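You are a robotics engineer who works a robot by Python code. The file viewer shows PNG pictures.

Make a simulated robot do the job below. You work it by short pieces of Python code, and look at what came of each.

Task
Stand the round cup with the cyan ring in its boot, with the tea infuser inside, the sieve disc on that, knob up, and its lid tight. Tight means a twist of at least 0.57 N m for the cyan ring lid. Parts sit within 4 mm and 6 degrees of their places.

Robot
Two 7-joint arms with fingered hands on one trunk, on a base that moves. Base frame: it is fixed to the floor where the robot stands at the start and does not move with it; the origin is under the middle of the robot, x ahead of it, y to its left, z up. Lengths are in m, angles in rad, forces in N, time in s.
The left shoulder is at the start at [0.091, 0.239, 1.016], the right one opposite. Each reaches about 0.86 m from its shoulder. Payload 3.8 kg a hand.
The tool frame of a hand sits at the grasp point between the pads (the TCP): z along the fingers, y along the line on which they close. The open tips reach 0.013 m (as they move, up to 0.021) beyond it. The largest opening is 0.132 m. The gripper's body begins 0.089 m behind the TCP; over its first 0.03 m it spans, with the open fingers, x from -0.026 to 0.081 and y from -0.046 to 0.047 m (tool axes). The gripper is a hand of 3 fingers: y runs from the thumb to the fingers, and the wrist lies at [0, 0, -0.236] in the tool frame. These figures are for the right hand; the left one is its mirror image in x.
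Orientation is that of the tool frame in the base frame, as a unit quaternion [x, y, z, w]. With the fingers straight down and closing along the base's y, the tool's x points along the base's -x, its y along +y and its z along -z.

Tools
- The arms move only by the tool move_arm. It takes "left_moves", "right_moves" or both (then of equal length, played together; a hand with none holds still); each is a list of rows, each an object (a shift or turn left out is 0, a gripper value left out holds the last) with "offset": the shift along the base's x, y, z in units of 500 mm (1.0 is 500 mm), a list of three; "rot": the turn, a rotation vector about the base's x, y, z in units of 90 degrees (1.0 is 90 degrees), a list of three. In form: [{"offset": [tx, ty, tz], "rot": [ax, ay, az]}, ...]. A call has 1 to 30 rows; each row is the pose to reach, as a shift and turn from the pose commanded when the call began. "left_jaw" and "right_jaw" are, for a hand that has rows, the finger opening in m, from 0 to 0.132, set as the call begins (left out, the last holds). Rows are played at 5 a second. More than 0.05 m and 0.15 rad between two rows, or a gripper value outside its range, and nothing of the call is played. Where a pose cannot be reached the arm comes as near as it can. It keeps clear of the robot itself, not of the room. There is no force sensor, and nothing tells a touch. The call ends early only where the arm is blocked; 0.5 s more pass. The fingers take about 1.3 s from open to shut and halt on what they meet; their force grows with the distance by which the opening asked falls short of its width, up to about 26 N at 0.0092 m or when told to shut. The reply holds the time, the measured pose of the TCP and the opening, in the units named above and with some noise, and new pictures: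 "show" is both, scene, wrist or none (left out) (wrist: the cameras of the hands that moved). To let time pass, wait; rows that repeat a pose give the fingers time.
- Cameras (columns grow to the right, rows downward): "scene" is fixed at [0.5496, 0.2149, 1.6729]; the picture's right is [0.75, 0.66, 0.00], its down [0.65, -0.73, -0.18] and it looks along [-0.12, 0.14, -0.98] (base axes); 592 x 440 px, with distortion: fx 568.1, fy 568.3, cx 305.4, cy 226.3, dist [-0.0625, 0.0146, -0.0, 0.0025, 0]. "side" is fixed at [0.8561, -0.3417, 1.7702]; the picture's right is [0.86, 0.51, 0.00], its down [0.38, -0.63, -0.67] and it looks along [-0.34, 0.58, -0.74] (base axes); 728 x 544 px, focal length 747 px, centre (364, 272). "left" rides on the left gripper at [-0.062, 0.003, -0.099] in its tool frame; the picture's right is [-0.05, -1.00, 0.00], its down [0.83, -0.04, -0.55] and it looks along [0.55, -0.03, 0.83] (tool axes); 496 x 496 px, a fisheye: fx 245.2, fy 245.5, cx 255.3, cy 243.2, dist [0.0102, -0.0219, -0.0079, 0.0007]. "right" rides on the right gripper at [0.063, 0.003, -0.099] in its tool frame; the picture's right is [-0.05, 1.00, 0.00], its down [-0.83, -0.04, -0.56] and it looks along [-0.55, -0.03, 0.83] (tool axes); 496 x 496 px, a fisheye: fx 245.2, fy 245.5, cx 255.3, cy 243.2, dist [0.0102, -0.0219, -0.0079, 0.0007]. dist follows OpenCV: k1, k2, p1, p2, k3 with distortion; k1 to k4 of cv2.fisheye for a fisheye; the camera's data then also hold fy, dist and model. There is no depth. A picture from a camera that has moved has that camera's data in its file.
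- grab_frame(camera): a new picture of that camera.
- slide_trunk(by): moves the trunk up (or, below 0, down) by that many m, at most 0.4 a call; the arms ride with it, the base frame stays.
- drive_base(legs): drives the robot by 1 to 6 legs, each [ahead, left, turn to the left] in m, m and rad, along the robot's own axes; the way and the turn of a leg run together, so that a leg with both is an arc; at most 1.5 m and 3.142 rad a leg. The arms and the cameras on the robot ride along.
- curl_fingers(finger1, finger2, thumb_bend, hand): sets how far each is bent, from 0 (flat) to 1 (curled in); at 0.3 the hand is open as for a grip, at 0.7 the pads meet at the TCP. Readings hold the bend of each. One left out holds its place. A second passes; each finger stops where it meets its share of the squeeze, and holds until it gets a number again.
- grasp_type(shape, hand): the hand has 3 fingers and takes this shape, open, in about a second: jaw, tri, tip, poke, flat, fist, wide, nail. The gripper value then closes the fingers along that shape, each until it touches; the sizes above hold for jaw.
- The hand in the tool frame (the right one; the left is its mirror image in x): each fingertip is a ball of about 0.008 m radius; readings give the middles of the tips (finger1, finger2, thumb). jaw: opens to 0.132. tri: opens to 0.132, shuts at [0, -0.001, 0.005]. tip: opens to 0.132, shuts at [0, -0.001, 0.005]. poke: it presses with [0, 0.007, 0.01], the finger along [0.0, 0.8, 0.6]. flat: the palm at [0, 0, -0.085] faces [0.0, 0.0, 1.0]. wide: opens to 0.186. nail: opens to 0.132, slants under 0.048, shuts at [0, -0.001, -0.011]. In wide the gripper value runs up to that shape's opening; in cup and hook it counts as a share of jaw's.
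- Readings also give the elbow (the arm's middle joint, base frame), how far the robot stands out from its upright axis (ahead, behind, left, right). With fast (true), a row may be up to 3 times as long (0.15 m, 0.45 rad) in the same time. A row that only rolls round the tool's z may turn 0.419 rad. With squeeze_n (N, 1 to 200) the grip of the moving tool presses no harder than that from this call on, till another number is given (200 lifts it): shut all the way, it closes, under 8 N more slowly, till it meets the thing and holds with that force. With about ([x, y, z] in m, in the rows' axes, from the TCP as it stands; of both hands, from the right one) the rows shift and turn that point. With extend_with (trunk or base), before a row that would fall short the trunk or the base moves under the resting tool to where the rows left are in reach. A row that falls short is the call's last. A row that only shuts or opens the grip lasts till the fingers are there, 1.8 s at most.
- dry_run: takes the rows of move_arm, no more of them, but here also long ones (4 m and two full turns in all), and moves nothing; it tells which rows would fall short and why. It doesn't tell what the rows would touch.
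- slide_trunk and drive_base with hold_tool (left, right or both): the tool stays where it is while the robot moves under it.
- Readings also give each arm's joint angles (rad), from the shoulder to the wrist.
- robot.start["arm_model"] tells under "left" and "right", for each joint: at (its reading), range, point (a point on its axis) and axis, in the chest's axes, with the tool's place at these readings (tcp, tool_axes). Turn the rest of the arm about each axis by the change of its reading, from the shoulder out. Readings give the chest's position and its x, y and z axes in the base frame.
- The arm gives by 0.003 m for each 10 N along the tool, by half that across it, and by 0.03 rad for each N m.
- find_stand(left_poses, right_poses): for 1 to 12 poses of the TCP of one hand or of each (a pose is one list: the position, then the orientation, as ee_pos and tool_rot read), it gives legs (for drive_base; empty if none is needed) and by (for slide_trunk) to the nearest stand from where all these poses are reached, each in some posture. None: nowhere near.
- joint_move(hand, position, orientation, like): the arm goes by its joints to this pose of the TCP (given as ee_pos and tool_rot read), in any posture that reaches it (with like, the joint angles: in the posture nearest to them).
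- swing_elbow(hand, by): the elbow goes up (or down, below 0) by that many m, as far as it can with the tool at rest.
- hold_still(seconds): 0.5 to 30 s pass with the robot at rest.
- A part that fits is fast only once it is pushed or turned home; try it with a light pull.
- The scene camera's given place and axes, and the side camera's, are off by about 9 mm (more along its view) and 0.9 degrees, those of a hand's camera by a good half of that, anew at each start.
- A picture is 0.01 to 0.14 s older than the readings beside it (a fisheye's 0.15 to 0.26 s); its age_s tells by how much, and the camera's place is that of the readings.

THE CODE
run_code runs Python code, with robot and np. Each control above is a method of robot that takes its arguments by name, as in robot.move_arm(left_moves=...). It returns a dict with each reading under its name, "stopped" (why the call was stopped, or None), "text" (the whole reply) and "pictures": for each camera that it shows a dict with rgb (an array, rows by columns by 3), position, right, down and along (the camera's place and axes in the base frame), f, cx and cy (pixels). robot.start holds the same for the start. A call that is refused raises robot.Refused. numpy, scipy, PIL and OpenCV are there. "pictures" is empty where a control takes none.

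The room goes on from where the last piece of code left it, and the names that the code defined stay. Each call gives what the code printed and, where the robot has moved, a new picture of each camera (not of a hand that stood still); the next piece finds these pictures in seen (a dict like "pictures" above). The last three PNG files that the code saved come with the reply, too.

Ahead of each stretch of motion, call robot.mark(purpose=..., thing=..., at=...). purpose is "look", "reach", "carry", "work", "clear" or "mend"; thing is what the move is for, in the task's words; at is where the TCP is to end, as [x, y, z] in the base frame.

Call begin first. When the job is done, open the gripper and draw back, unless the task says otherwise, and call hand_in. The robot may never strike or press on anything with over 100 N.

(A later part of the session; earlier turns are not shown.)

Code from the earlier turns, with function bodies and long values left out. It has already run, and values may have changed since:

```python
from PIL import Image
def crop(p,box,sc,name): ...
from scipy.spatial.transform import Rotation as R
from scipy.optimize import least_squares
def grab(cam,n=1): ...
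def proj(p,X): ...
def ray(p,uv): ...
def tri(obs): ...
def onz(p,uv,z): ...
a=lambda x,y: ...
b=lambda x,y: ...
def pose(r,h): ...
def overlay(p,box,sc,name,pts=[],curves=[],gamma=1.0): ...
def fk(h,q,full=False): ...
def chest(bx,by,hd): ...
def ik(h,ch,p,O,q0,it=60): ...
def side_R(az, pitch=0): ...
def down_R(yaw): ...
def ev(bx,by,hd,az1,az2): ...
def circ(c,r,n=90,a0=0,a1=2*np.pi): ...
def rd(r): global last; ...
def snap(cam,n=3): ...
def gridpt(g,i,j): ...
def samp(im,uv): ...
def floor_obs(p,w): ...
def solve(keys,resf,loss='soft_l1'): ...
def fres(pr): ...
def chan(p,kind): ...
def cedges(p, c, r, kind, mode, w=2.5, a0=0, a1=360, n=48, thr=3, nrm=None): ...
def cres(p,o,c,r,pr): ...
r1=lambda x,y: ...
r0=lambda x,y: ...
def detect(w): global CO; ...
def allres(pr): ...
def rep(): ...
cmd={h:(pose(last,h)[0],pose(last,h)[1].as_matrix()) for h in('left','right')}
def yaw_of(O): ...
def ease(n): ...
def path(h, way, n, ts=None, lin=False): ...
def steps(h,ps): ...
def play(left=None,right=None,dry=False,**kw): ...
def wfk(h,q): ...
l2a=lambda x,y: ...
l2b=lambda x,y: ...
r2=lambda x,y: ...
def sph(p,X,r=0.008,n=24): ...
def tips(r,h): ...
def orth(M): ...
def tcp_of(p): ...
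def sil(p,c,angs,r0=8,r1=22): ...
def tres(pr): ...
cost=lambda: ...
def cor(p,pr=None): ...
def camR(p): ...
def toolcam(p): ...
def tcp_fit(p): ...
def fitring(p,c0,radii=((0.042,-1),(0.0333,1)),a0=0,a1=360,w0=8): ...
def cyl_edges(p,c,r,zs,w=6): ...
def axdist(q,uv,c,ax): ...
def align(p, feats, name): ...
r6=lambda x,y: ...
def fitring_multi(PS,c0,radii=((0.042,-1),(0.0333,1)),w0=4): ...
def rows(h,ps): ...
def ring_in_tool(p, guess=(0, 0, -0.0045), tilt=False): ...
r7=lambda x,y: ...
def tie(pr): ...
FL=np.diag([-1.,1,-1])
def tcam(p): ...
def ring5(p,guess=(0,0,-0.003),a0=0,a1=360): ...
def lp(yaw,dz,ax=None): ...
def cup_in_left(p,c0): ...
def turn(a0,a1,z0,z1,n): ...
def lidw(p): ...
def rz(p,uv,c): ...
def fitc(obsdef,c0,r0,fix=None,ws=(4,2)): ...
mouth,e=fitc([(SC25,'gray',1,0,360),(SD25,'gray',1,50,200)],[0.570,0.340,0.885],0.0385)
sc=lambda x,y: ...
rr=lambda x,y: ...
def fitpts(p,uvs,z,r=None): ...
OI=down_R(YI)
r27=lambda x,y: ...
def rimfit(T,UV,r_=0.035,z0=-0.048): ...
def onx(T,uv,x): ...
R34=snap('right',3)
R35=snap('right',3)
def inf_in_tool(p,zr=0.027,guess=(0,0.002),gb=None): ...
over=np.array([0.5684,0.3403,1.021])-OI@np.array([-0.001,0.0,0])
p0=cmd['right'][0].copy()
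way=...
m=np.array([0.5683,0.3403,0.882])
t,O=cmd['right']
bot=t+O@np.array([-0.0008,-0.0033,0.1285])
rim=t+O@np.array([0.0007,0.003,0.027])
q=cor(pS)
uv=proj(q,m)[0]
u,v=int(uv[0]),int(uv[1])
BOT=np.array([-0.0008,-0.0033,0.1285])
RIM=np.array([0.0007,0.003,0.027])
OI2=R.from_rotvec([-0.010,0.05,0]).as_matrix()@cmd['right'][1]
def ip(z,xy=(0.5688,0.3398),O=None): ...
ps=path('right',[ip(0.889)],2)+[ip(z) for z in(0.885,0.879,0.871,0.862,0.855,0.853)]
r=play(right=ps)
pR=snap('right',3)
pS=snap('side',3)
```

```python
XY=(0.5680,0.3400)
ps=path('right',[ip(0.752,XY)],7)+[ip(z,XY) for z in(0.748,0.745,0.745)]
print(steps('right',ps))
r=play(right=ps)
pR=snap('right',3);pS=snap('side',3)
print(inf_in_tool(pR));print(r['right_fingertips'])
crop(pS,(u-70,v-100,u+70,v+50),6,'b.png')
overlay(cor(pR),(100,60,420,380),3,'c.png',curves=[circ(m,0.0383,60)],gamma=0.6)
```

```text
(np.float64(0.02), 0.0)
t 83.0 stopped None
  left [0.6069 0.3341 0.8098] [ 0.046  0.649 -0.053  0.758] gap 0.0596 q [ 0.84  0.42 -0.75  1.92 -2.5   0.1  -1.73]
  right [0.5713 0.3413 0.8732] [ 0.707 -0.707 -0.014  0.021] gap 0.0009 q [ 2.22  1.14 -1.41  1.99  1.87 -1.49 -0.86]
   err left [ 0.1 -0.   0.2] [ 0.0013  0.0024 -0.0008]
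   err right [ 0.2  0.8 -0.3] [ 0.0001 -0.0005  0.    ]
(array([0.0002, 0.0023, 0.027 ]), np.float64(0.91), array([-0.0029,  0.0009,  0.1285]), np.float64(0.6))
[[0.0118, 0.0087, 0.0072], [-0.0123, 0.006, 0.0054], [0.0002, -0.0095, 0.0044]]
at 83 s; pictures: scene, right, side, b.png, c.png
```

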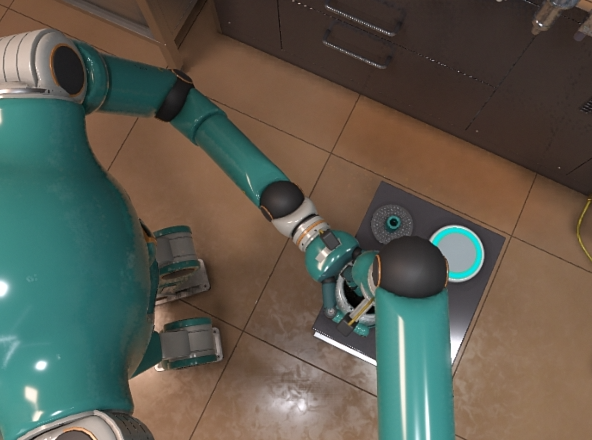

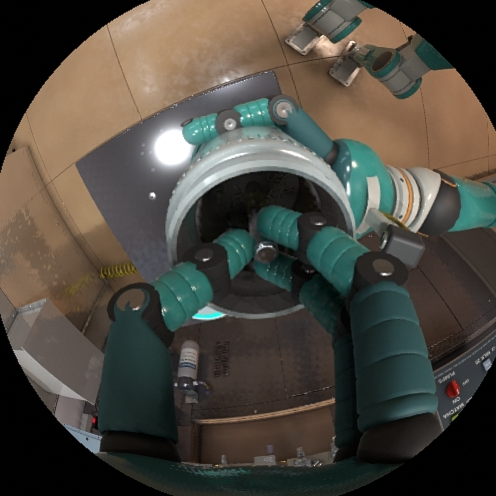

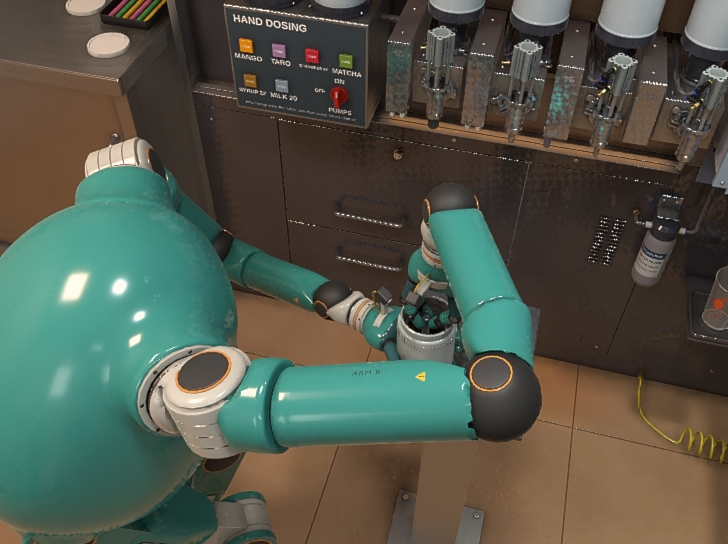

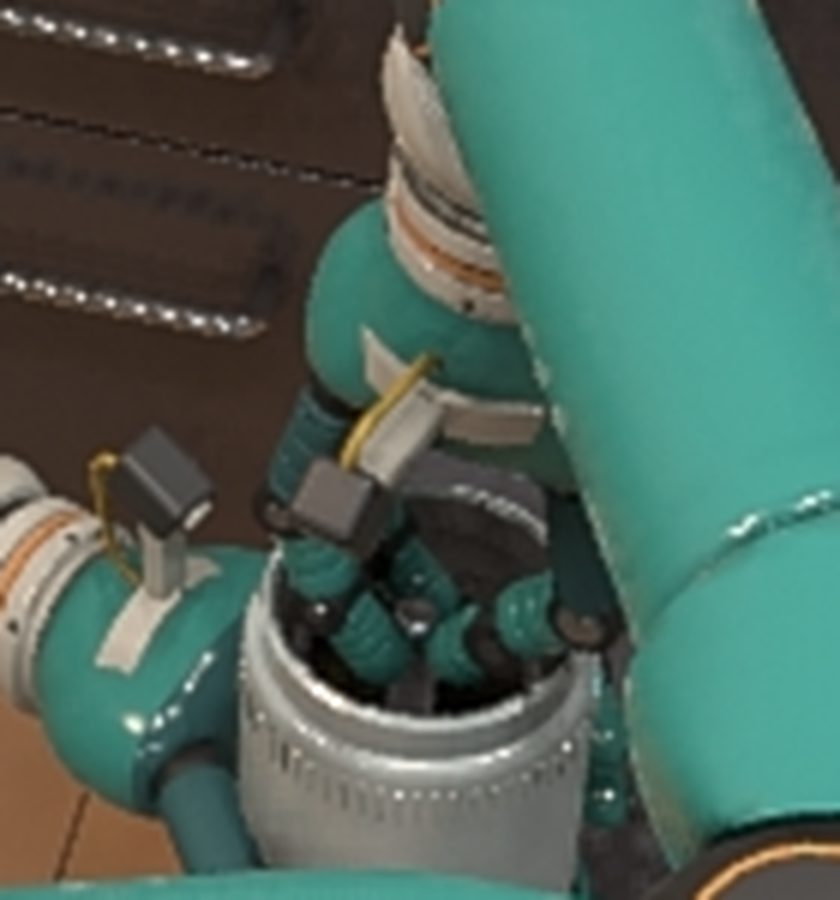

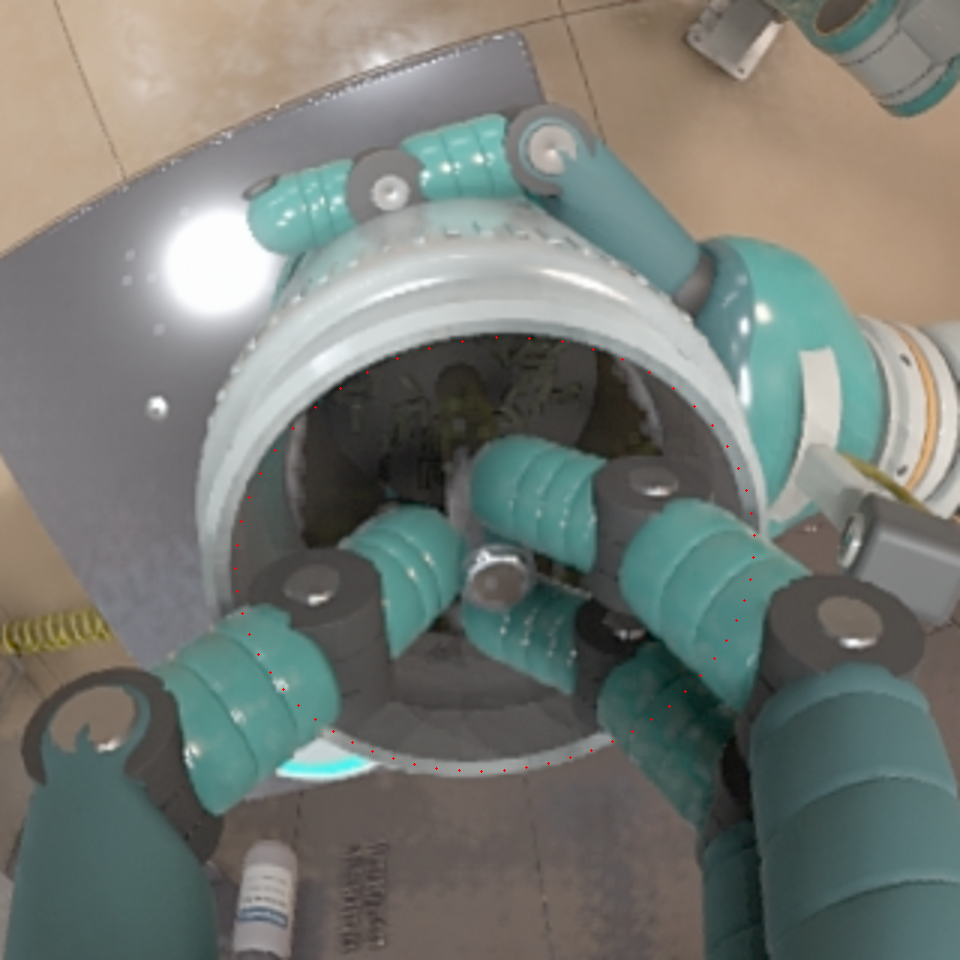

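```python
r=play(right=[ip(0.7432,XY),ip(0.7428,XY)])
pR=snap('right',3)
crop(pR,(200,180,330,310),6,'a.png')
print(r['right_fingertips'])
```

```text
t 83.6 stopped None
  left [0.6069 0.334  0.8096] [ 0.046  0.65  -0.053  0.757] gap 0.0596 q [ 0.84  0.42 -0.75  1.92 -2.5   0.1  -1.73]
  right [0.5711 0.3399 0.8714] [ 0.707 -0.707 -0.014  0.02 ] gap 0.001 q [ 2.22  1.14 -1.41  1.99  1.87 -1.49 -0.86]
   err left [ 0.1 -0.1  0. ] [ 0.0015  0.0052 -0.0008]
   err right [-0.  -0.6  0.1] [ 0.0015 -0.0019 -0.    ]
[[0.0118, 0.0087, 0.0072], [-0.0123, 0.006, 0.0054], [0.0002, -0.0095, 0.0044]]
at 84 s; pictures: scene, side, a.png
```

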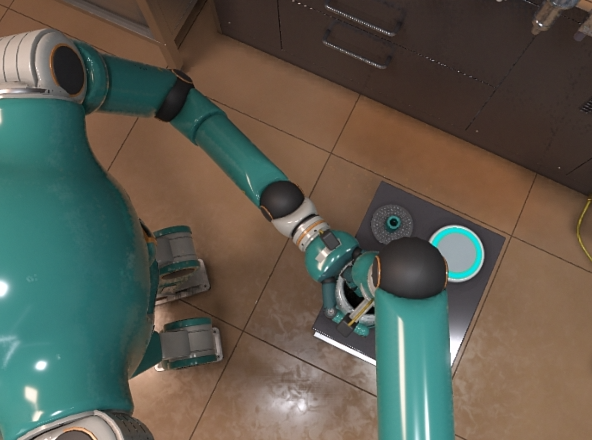

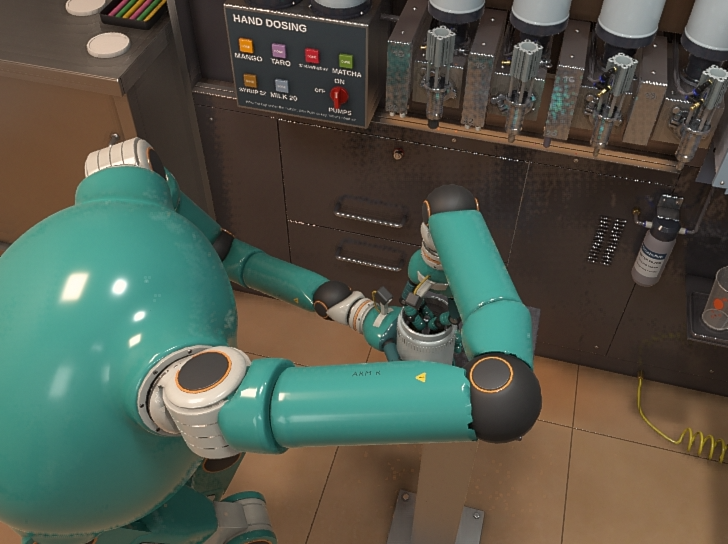

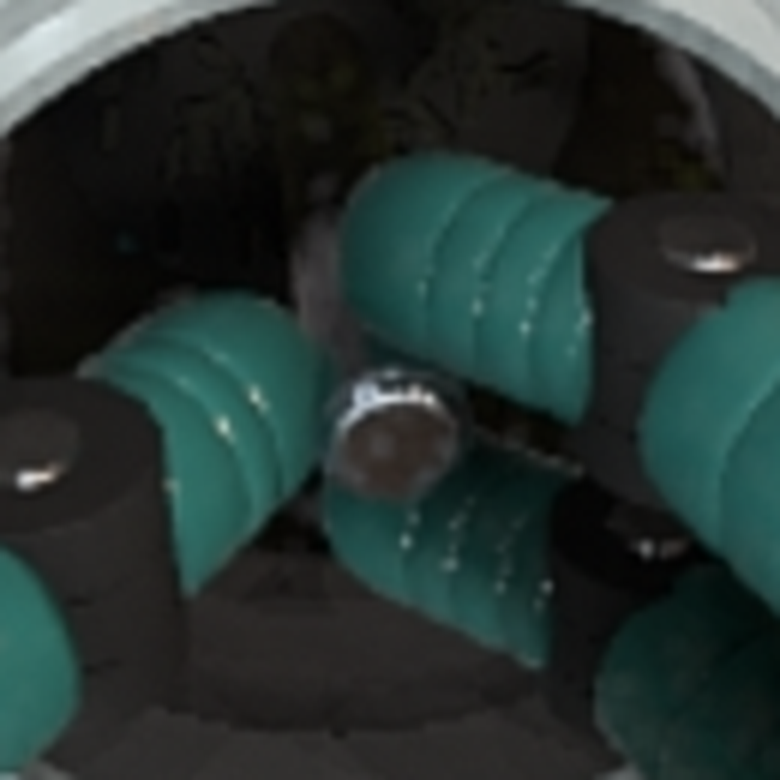

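```python
p0,O0=cmd['right']
robot.mark(purpose='clear',thing='tea infuser',at=[0.570,0.3405,0.925])
ps=[(p0+d,O0) for d in np.array([[-0.0004,0,0.0003],[-0.0008,0,0.0008],[-0.001,0,0.001],[-0.001,0,0.004],[-0.001,0,0.011],[-0.001,0,0.022],[-0.001,0,0.037],[-0.001,0,0.049],[-0.001,0,0.054]])]
r=play(right=ps,right_jaw=0.010)
pR2=snap('right',4);pS=snap('side',3)
print(r['right_fingertips'])
overlay(cor(pR2),(130,90,380,340),4,'c.png',curves=[circ(m,0.0383,60),circ([m[0],m[1],0.844],0.035,40)],pts=[np.array([m[0],m[1],0.873])],gamma=0.55)
crop(pS,(u-70,v-100,u+70,v+50),6,'b.png')
```

```text
t 86.3 stopped None
  left [0.6068 0.334  0.8097] [ 0.045  0.65  -0.052  0.757] gap 0.0596 q [ 0.84  0.42 -0.75  1.92 -2.5   0.11 -1.73]
  right [0.5711 0.3397 0.9248] [ 0.707 -0.707 -0.014  0.021] gap 0.0094 q [ 2.32  1.15 -1.37  1.94  1.97 -1.58 -0.88]
   err left [-0.  -0.1  0.1] [0.0013 0.0052 0.002 ]
   err right [ 1.  -0.8 -0.5] [ 0.0001 -0.0005  0.    ]
[[0.0124, 0.0129, 0.0057], [-0.0119, 0.0133, 0.005], [0.0004, -0.0147, 0.0054]]
at 86 s; pictures: scene, right, side, c.png, b.png
```

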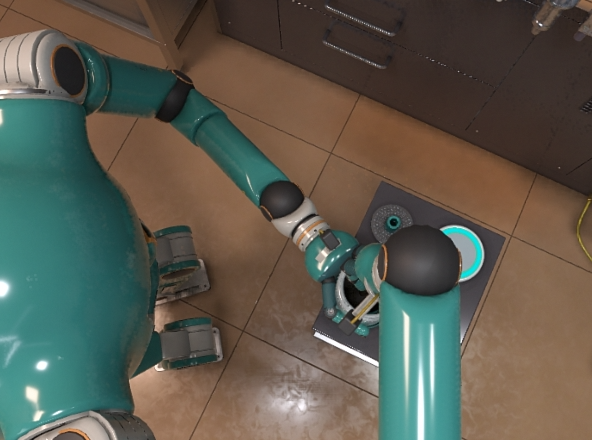

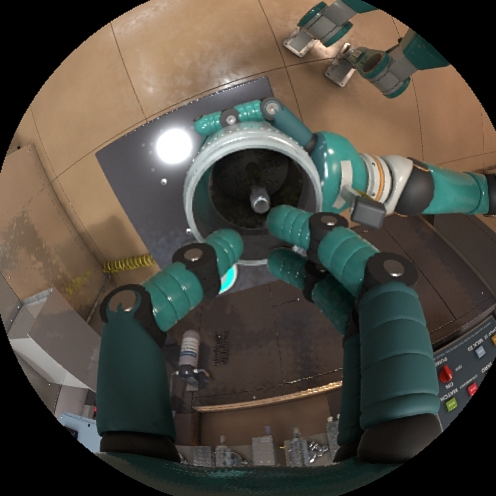

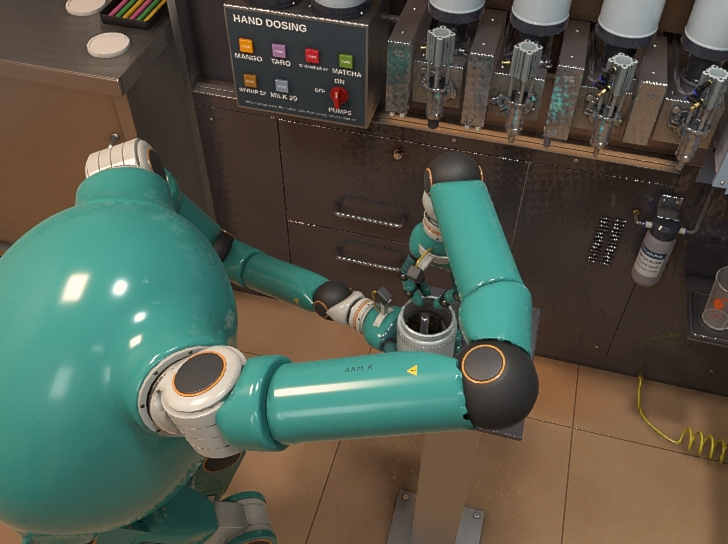

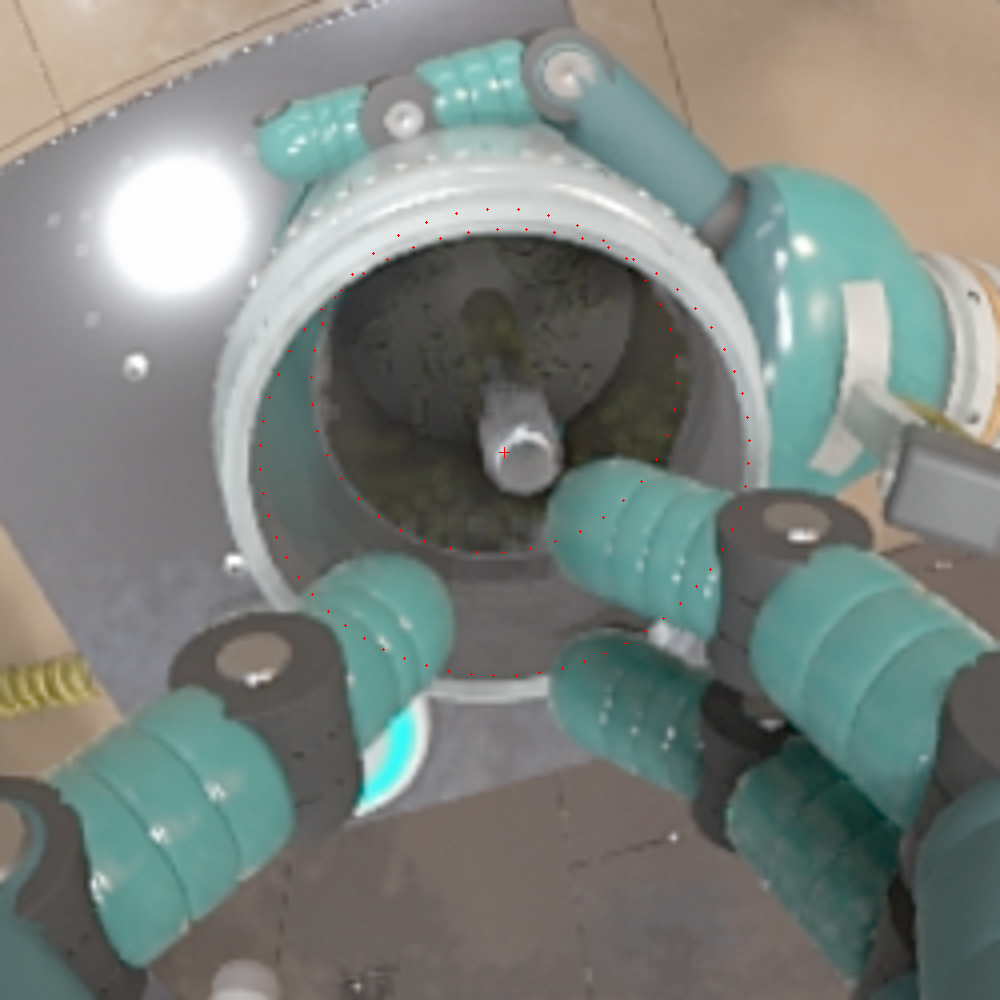

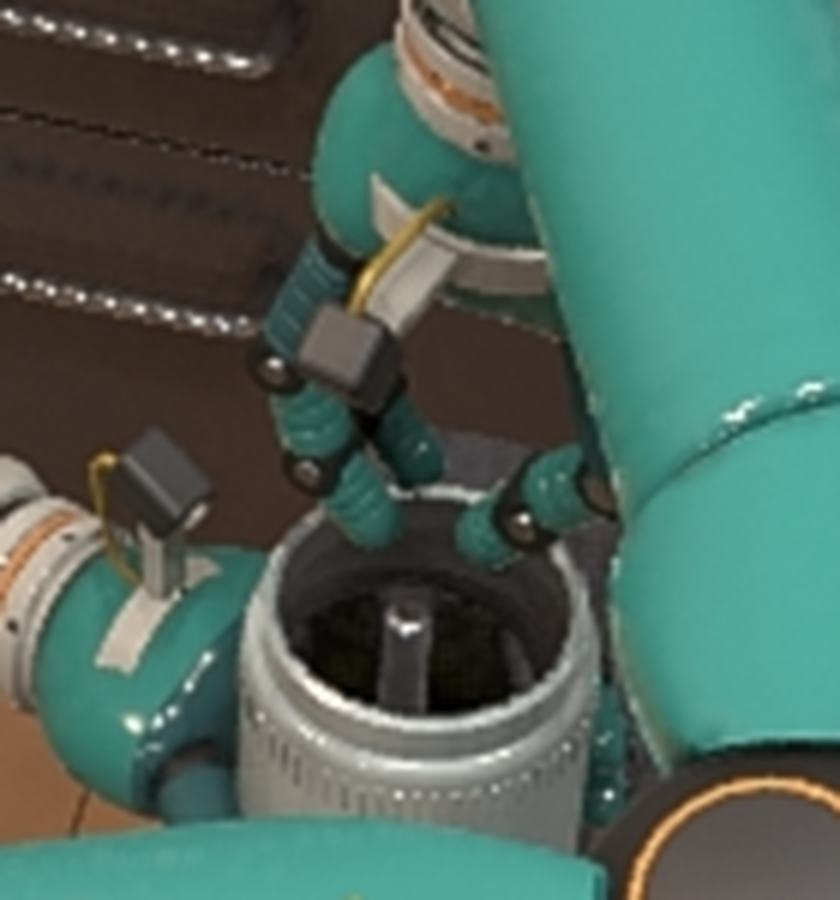

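```python
pR2=snap('right',12);pS2=snap('side',10)
g=pR2['rgb'].astype(float)/255
im=Image.fromarray((255*np.clip(g*1.0,0,1)**0.45).astype(np.uint8)).crop((185,135,325,275)).resize((1120,1120),Image.BICUBIC);im.save('a.png')
g=pS2['rgb'].astype(float)/255
im=Image.fromarray((255*np.clip(g*1.0,0,1)**0.5).astype(np.uint8)).crop((u-40,v-35,u+40,v+45)).resize((960,960),Image.BICUBIC);im.save('b.png');print(u,v)
```

```text
427 315
at 86 s; pictures: a.png, b.png
```

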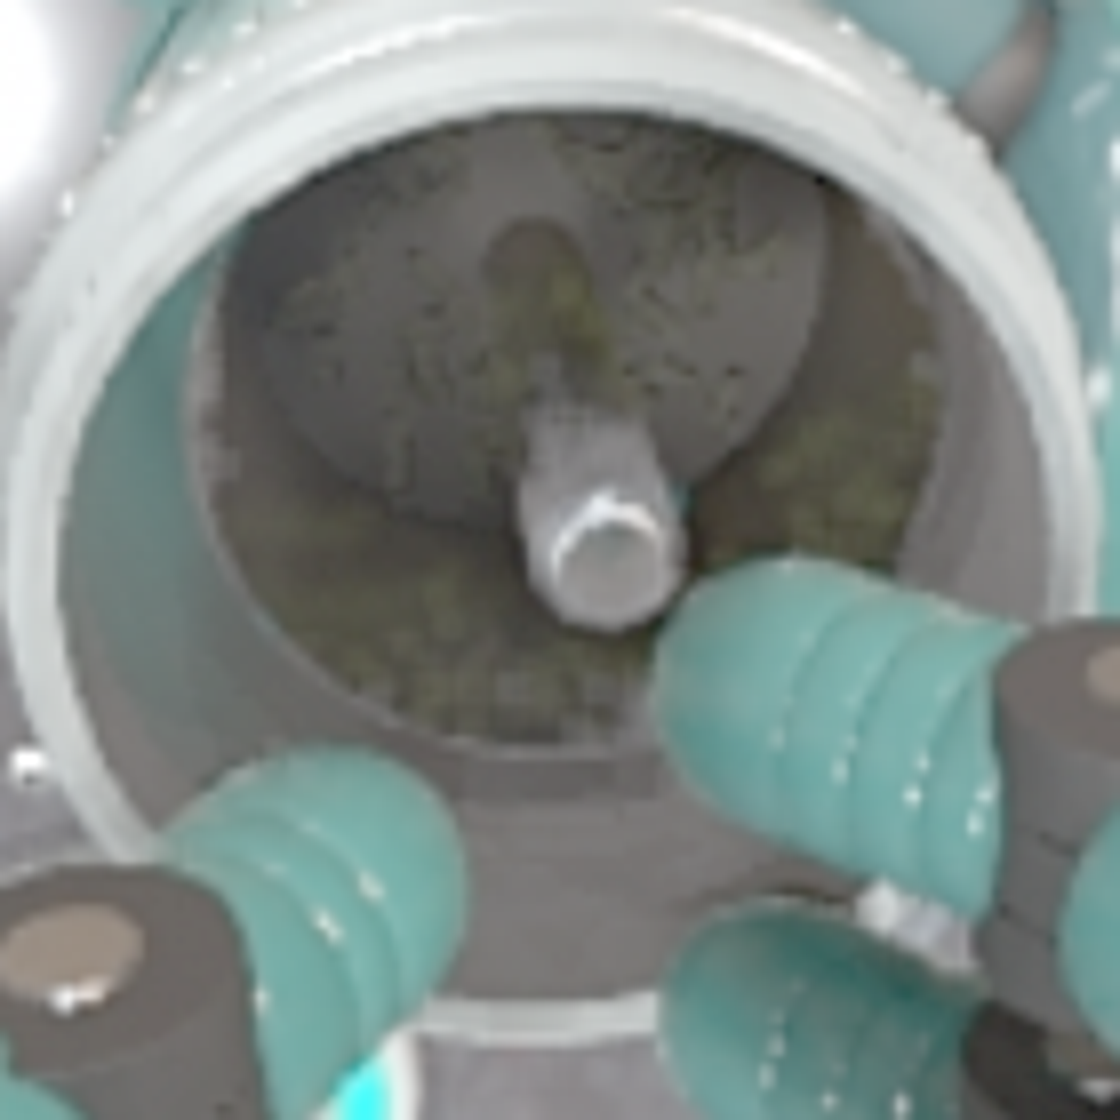

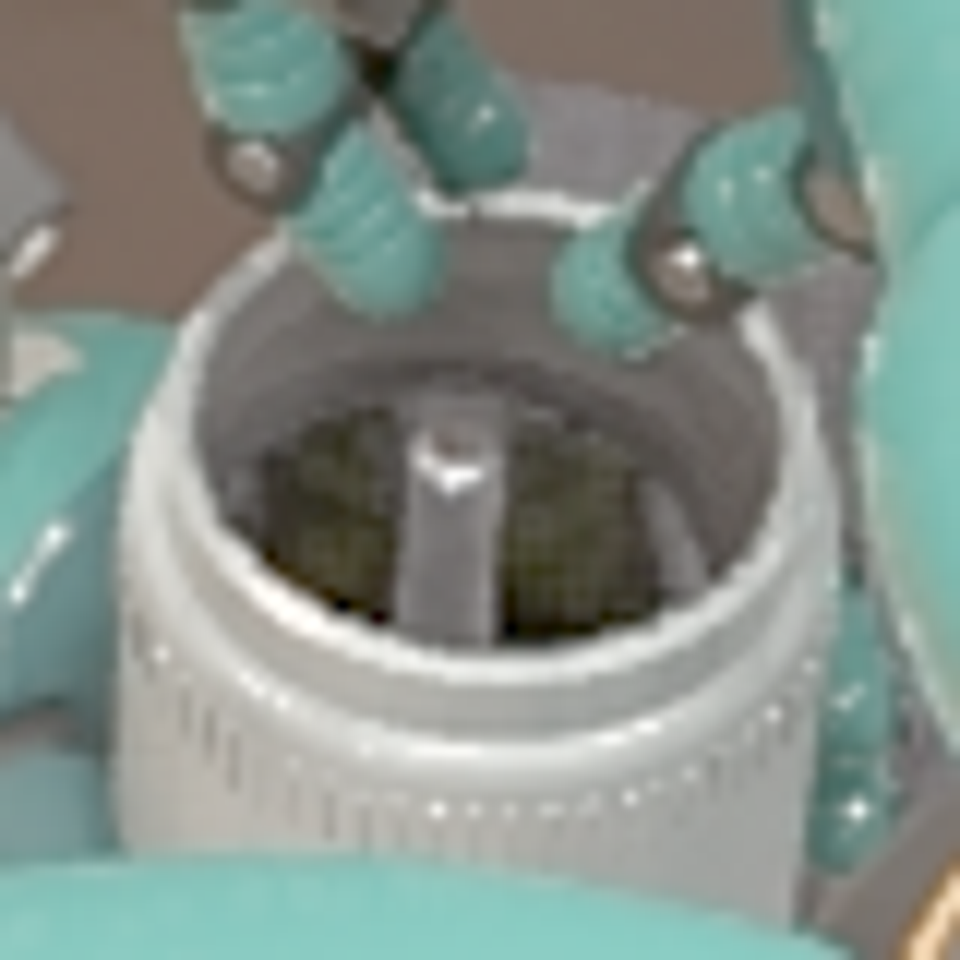

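```python
q=cor(pR2)
U=lambda pts,sc=8,o=(185,135):(np.array(pts,float)+.5)/sc-.5+np.array(o)
def cfit(q,uv,r=None,z=None,c0=(0.568,0.340,0.86),r0=0.035):
    def un(y):
        c=[y[0],y[1],y[2] if z is None else z];return c,(y[3] if r is None else r)
    def f(y):
        c,rr=un(y);X=onz(q,uv,c[2]);return np.r_[(np.hypot(X[:,0]-c[0],X[:,1]-c[1])-rr)*1000,1e-3*(y[2]-c0[2]),1e-3*(y[3]-r0)]
    s=least_squares(f,np.r_[c0,r0]);c,rr=un(s.x);return np.round(c,4),round(rr,4),s.fun[:-2].round(1)
x,e=fitc([(q,'gray',0,0,360)],m,0.0383,fix=[3]) if False else (None,None)
mo=U([(545,108),(400,130),(250,210),(110,385),(55,560),(80,720),(160,845),(520,1000),(640,992),(1048,600),(1040,470),(960,290),(830,178),(700,125)])
print('mouth',cfit(q,mo,r=0.0383,c0=m))
ri=U([(185,420),(200,520),(260,630),(350,705),(440,748),(560,760),(640,750),(952,380),(930,500),(900,570)])
print('rim',cfit(q,ri,r=0.035),cfit(q,ri,z=0.844))
fl=U([(828,250),(800,360),(740,440),(690,480),(480,530),(400,510),(310,440),(265,350)])
print('floor',cfit(q,fl,z=0.745),cfit(q,fl,z=0.755),cfit(q,fl,z=0.76))
for z in(0.745,0.755,0.76):print('rod bottom',onz(q,U([(535,266)]),z).round(4))
for z in(0.870,0.873,0.876):print('rod top',onz(q,U([(610,565)]),z).round(4))
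qs=cor(pS2)
print(tri([(q,U([(610,565)])[0]),(qs,U([(455,445)],12,(u-40,v-35))[0])]))
ms=U([(193,430),(215,510),(300,592),(400,638),(500,652),(600,640),(700,590),(770,500),(785,420),(750,330),(560,228),(480,220),(280,265),(215,345)],12,(u-40,v-35))
print('mouth side',cfit(qs,ms,z=0.882,c0=m), onz(qs,U([(455,445)],12,(u-40,v-35)),0.873))
```

```text
mouth (array([0.5698, 0.3405, 0.8836]), 0.0383, array([-0.2,  0. , -0.2, -0.7,  0.3,  0.7,  0.4, -0.6, -0.5,  0.5,  0.1,
        0.2, -0. , -0.1]))
rim (array([0.567 , 0.3377, 0.8521]), 0.035, array([-0.3, -0. ,  0.2,  0.1,  0.4, -0.2, -0.3,  0.3, -0.2, -0.1])) (array([0.5667, 0.3407, 0.844 ]), np.float64(0.0367), array([-0.3, -0. ,  0.3,  0.1,  0.4, -0.2, -0.3,  0.4, -0.2, -0.1]))
floor (array([0.5664, 0.3521, 0.745 ]), np.float64(0.0418), array([ 0.8,  0. , -0.7, -0.8,  0.3,  1. ,  0.4, -1. ])) (array([0.5667, 0.3493, 0.755 ]), np.float64(0.0403), array([ 0.7,  0. , -0.7, -0.7,  0.3,  0.9,  0.3, -1. ])) (array([0.5668, 0.348 , 0.76  ]), np.float64(0.0395), array([ 0.7,  0. , -0.6, -0.7,  0.3,  0.9,  0.3, -1. ]))
rod bottom [[0.5662 0.3522 0.745 ]]
rod bottom [[0.5665 0.3494 0.755 ]]
rod bottom [[0.5667 0.348  0.76  ]]
rod top [[0.5649 0.3438 0.87  ]]
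rod top [[0.565  0.3424 0.873 ]]
rod top [[0.5652 0.3411 0.876 ]]
(array([0.56484434, 0.33888688, 0.87945381]), [array([ 0.9, -0.9]), array([ 0.5, -0.1])])
mouth side (array([0.5675, 0.341 , 0.882 ]), np.float64(0.0375), array([ 0.9,  1. , -0.1, -0.5, -0.7, -0.6, -0.6,  0.1,  1.3,  1.7, -1.2,
       -1.8,  0.4,  0.1])) [[0.56219514 0.34312313 0.873     ]]
at 86 s; pictures: none, as the robot has not moved
```

```python
t,O=tcp_fit(pR2);print('tcp fit',t.round(4),'cmd',cmd['right'][0].round(4),R.from_matrix(O@cmd['right'][1].T).as_rotvec().round(4))
T=tcam(pR)
for z in(-0.003,-0.006,-0.009,-0.012):print(z,(FL@onz(T,np.array([[265.8-.5,252.5-.5]]),-z)[0]).round(4))
x,e=fitc([(q,'gray',0,0,360)],[0.5698,0.3405,0.8836],0.0383,ws=(3,2),fix=[3]);print('mouth',x.round(4),e)
# mouth with the commanded pose for the camera
def cmdcam(p,pose):
    T=cor(toolcam(p));t,O=pose;q=dict(T);q['position']=t+O@T['position']
    for k in('right','down','along'):q[k]=O@T[k]
    q['Rm']=np.array([q['right'],q['down'],q['along']]);return q
qc=cmdcam(pR2,cmd['right'])
print('mouth cmd',cfit(qc,mo,r=0.0383,c0=m),cfit(qc,mo,z=0.882,c0=m))
print('rim',cfit(qc,ri,r=0.0355));print('floor',cfit(qc,fl,r=0.034))
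for z in(0.79,0.80):print('rod bottom',onz(qc,U([(535,268)]),z).round(4))
for z in(0.873,0.876,0.879):print('rod top',onz(qc,U([(612,558)]),z).round(4))
qc0=cmdcam(pR,ip(0.7428,XY))
gg=pR['rgb'].astype(float)/255
overlay(qc0,(150,130,380,340),4,'a.png',curves=[circ([0.569,0.3403,0.882],0.0383,90)],gamma=0.5)
```

```text
tcp fit [0.5714 0.3405 0.9258] cmd [0.5701 0.3405 0.9253] [ 0.0009  0.0015 -0.0009]
-0.003 [-0.0069  0.0021 -0.003 ]
-0.006 [-0.0048  0.0022 -0.006 ]
-0.009 [-0.0026  0.0022 -0.009 ]
-0.012 [-0.0004  0.0022 -0.012 ]
mouth [0.5698 0.3393 0.883  0.0383] 0.87
mouth cmd (array([0.5686, 0.3405, 0.8831]), 0.0383, array([-0.2,  0. , -0.2, -0.7,  0.3,  0.7,  0.5, -0.6, -0.5,  0.5,  0.1,
        0.2, -0. , -0.1])) (array([0.5685, 0.341 , 0.882 ]), np.float64(0.0386), array([-0.2,  0. , -0.2, -0.7,  0.3,  0.7,  0.5, -0.6, -0.5,  0.5,  0.1,
        0.2,  0. , -0.1]))
rim (array([0.5657, 0.3385, 0.8492]), 0.0355, array([-0.4, -0. ,  0.2,  0.1,  0.4, -0.2, -0.3,  0.4, -0.2, -0.1]))
floor (array([0.5668, 0.3376, 0.7961]), 0.034, array([ 0.6,  0. , -0.6, -0.6,  0.3,  0.8,  0.3, -0.9]))
rod bottom [[0.5665 0.3397 0.79  ]]
rod bottom [[0.5667 0.3369 0.8   ]]
rod top [[0.5637 0.3415 0.873 ]]
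rod top [[0.5639 0.3402 0.876 ]]
rod top [[0.5641 0.3388 0.879 ]]
at 86 s; pictures: a.png
```

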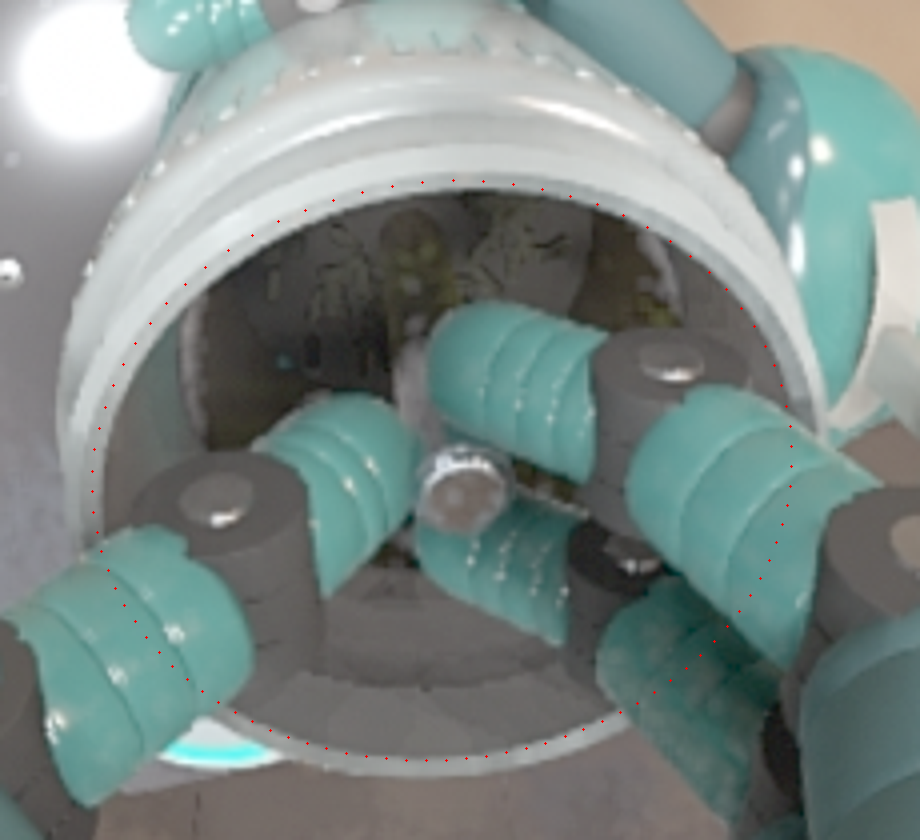

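```python
def sil(q,c,r,ax,z0,z1,n=25):
    ax=np.array(ax,float);ax/=np.linalg.norm(ax);d=np.array(c)-q['position'];d-=ax*(d@ax);L=np.linalg.norm(d);e1=d/L;e2=np.cross(ax,e1)
    out=[]
    for s in(1,-1):
        off=r*(-e1*r/L+s*e2*np.sqrt(1-(r/L)**2))
        out.append(np.array([np.array(c)+off+ax*(z-c[2])/ax[2] for z in np.linspace(z0,z1,n)]))
    return out
qs=cor(pS2)
overlay(qs,(u-50,v-35,u+50,v+65),10,'a.png',curves=sil(qs,[0.5675,0.341,0.882],0.0462,[0,0,1],0.865,0.74)+[circ([0.5675,0.341,0.882],0.0383,40)],gamma=0.7)
overlay(qc,(160,100,350,290),6,'b.png',curves=sil(qc,[0.5686,0.3405,0.883],0.0462,[0,0,1],0.865,0.74)+[circ([0.5686,0.3405,0.853],0.0383,50),circ([0.5686,0.3405,0.74],0.051,50)],gamma=0.7)
pC2=snap('scene',8);qq=cor(pC2);uc=proj(qq,m)[0].astype(int)
overlay(qq,(uc[0]-60,uc[1]-60,uc[0]+50,uc[1]+60),8,'c.png',curves=[circ([0.5686,0.3405,0.882],0.0383,50),circ([0.5686,0.3405,0.74],0.051,50)],gamma=0.7)
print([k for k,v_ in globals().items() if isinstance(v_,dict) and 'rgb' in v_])
```

```text
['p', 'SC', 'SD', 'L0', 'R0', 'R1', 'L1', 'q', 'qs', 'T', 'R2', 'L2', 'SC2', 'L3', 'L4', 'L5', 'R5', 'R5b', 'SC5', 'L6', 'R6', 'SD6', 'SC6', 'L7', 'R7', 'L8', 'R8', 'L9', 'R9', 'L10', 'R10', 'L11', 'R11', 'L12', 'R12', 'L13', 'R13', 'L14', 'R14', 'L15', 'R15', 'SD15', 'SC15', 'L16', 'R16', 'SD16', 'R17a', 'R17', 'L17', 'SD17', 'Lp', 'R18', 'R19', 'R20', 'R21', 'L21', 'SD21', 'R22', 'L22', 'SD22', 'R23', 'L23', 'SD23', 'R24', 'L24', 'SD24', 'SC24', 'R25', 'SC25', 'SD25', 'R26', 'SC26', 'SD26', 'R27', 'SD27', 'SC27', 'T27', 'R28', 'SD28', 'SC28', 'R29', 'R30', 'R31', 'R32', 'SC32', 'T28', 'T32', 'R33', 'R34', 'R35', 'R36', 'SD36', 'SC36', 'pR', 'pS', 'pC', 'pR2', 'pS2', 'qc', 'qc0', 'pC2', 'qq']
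at 86 s; pictures: a.png, b.png, c.png
```

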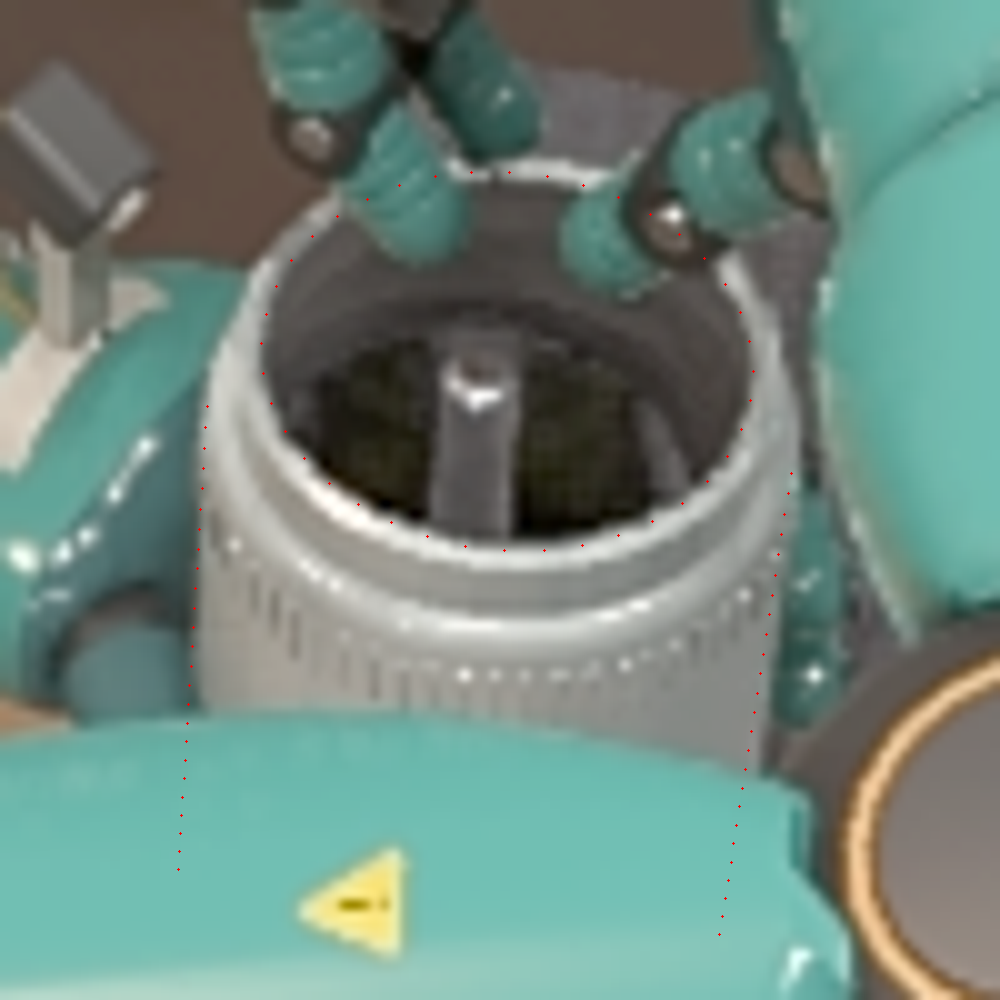

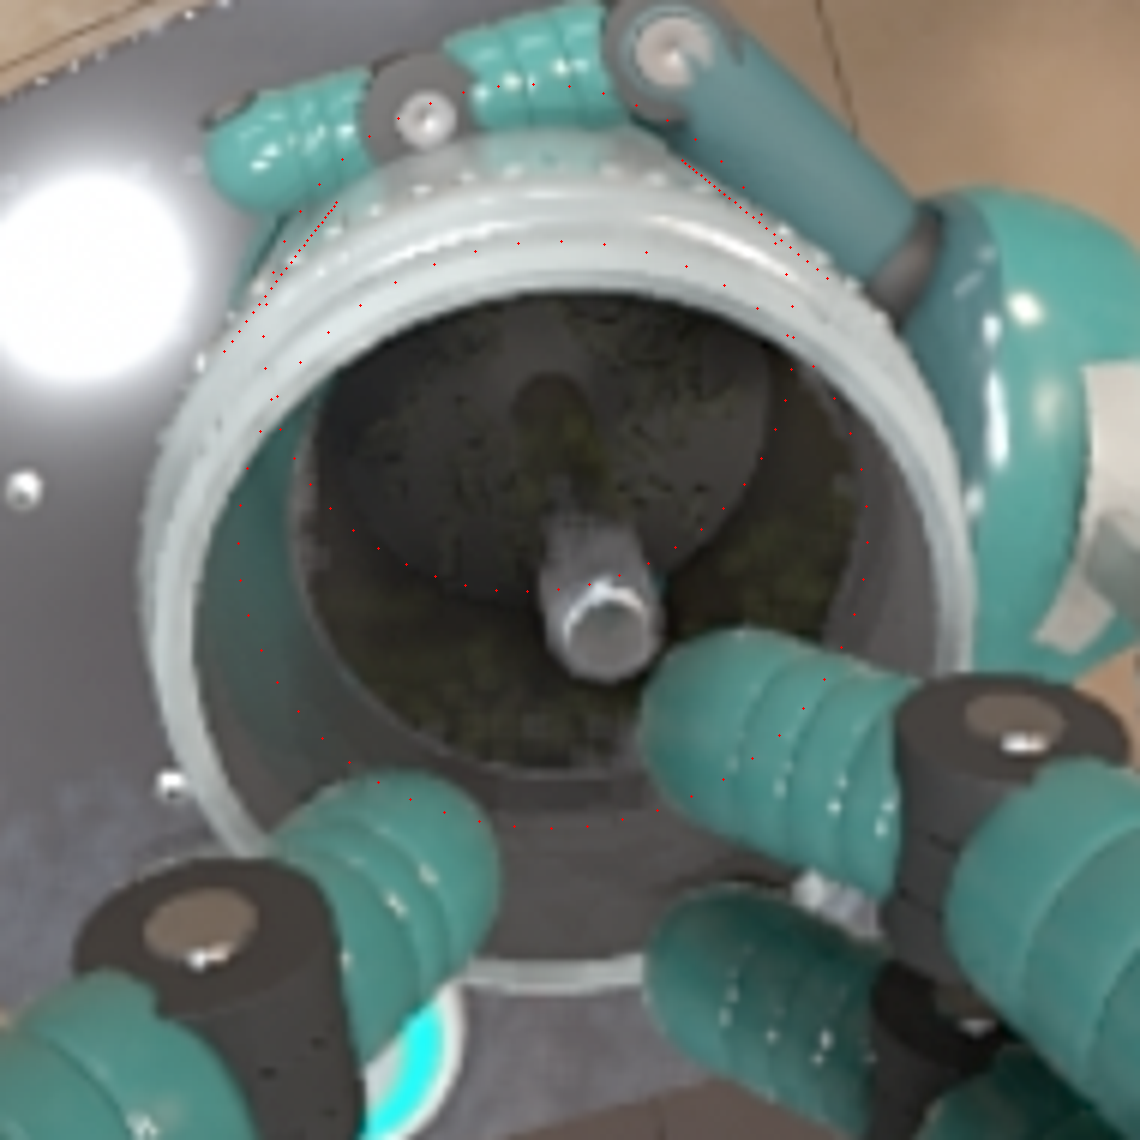

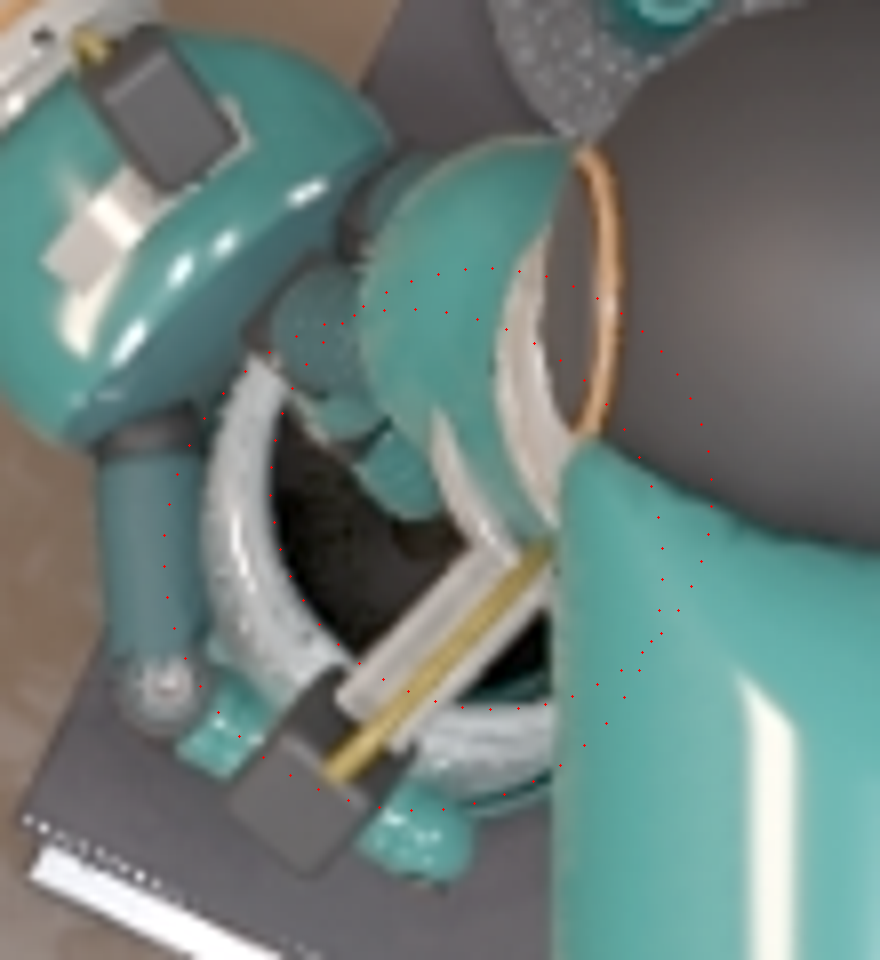

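```python
robot.mark(purpose='mend',thing='tea infuser',at=[0.572,0.3403,0.873])
P=lambda x,y,z:(np.array([x,y,z]),OI2)
ps=[P(0.5696,0.3403,0.915),P(0.5690,0.3403,0.899),P(0.5688,0.3403,0.886),P(0.5688,0.3403,0.878),P(0.5688,0.3403,0.8735)]
r=play(right=ps)
pA=snap('right',3)
crop(pA,(170,150,350,330),5,'a.png')
```

```text
t 87.6 stopped None
  left [0.6066 0.3341 0.8098] [ 0.045  0.649 -0.052  0.758] gap 0.0596 q [ 0.84  0.42 -0.75  1.92 -2.5   0.11 -1.73]
  right [0.5698 0.3406 0.874 ] [ 0.707 -0.707 -0.014  0.021] gap 0.009 q [ 2.22  1.13 -1.4   1.99  1.87 -1.5  -0.85]
   err left [-0.2 -0.   0.2] [0.0011 0.0024 0.002 ]
   err right [1.  0.3 0.5] [ 0.0001 -0.0005  0.    ]
at 88 s; pictures: scene, right, side, a.png
```

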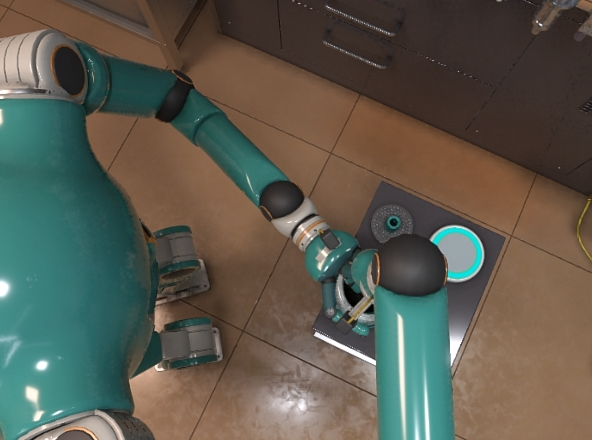

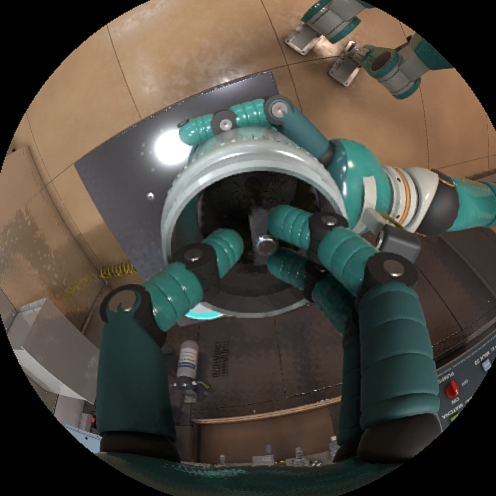

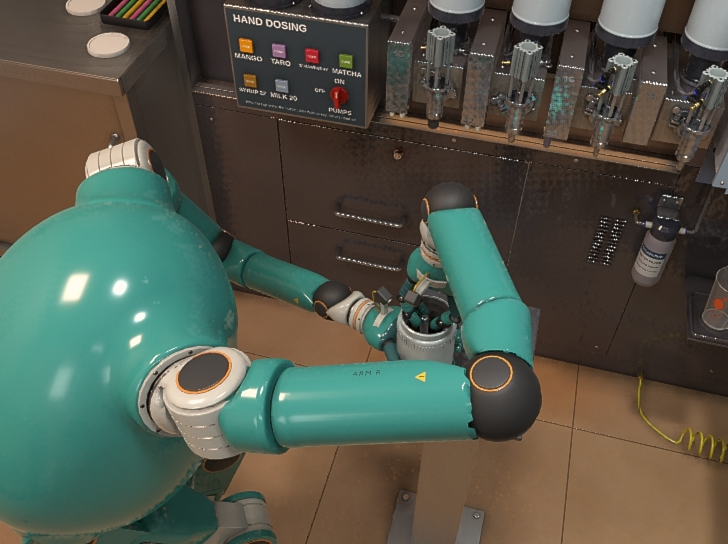

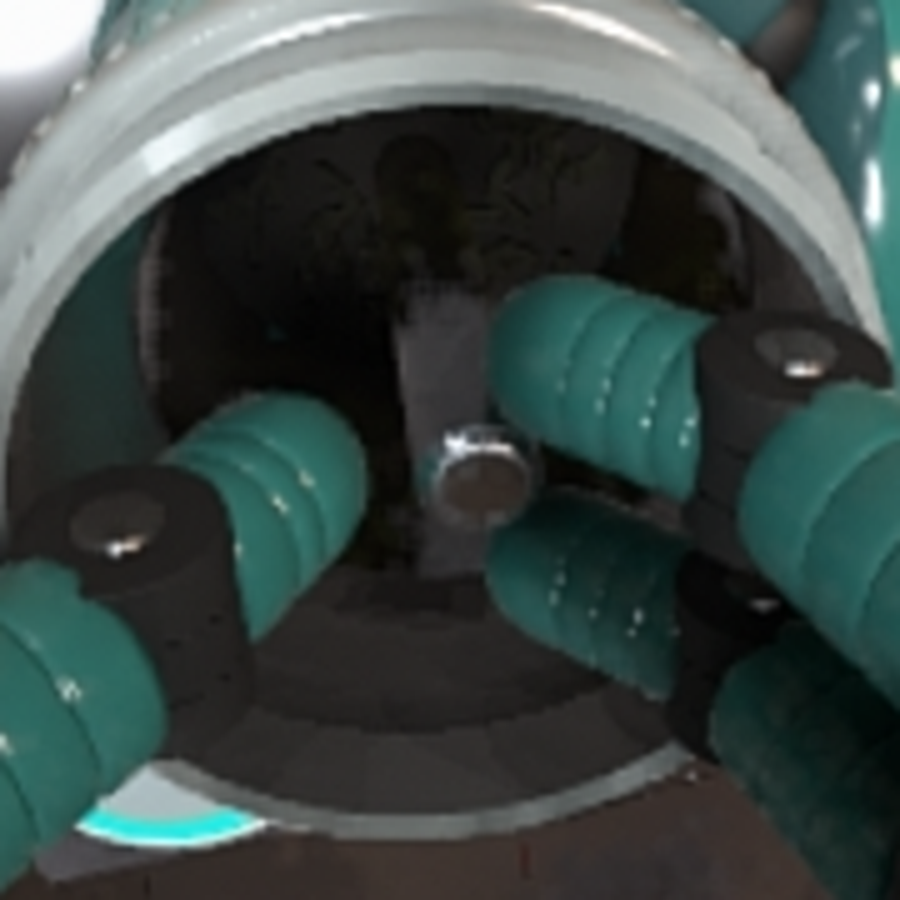

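```python
pA=snap('right',10)
def show(p,box,sc,name,g=0.45):
    Image.fromarray((255*(p['rgb']/255.)**g).astype(np.uint8)).crop(box).resize(((box[2]-box[0])*sc,(box[3]-box[1])*sc),Image.BICUBIC).save(name)
show(pA,(160,150,360,330),6,'a.png')
qa=cmdcam(pA,cmd['right'])
overlay(qa,(160,150,360,330),6,'b.png',curves=[circ([0.5686,0.3405,0.883],0.0383,90),circ([0.5657,0.3395,0.849],0.0355,60),circ([0.5668,0.3376,0.796],0.034,60),circ([0.564,0.339,0.879],0.006,20)],gamma=0.45)
```

```text
at 88 s; pictures: a.png, b.png
```

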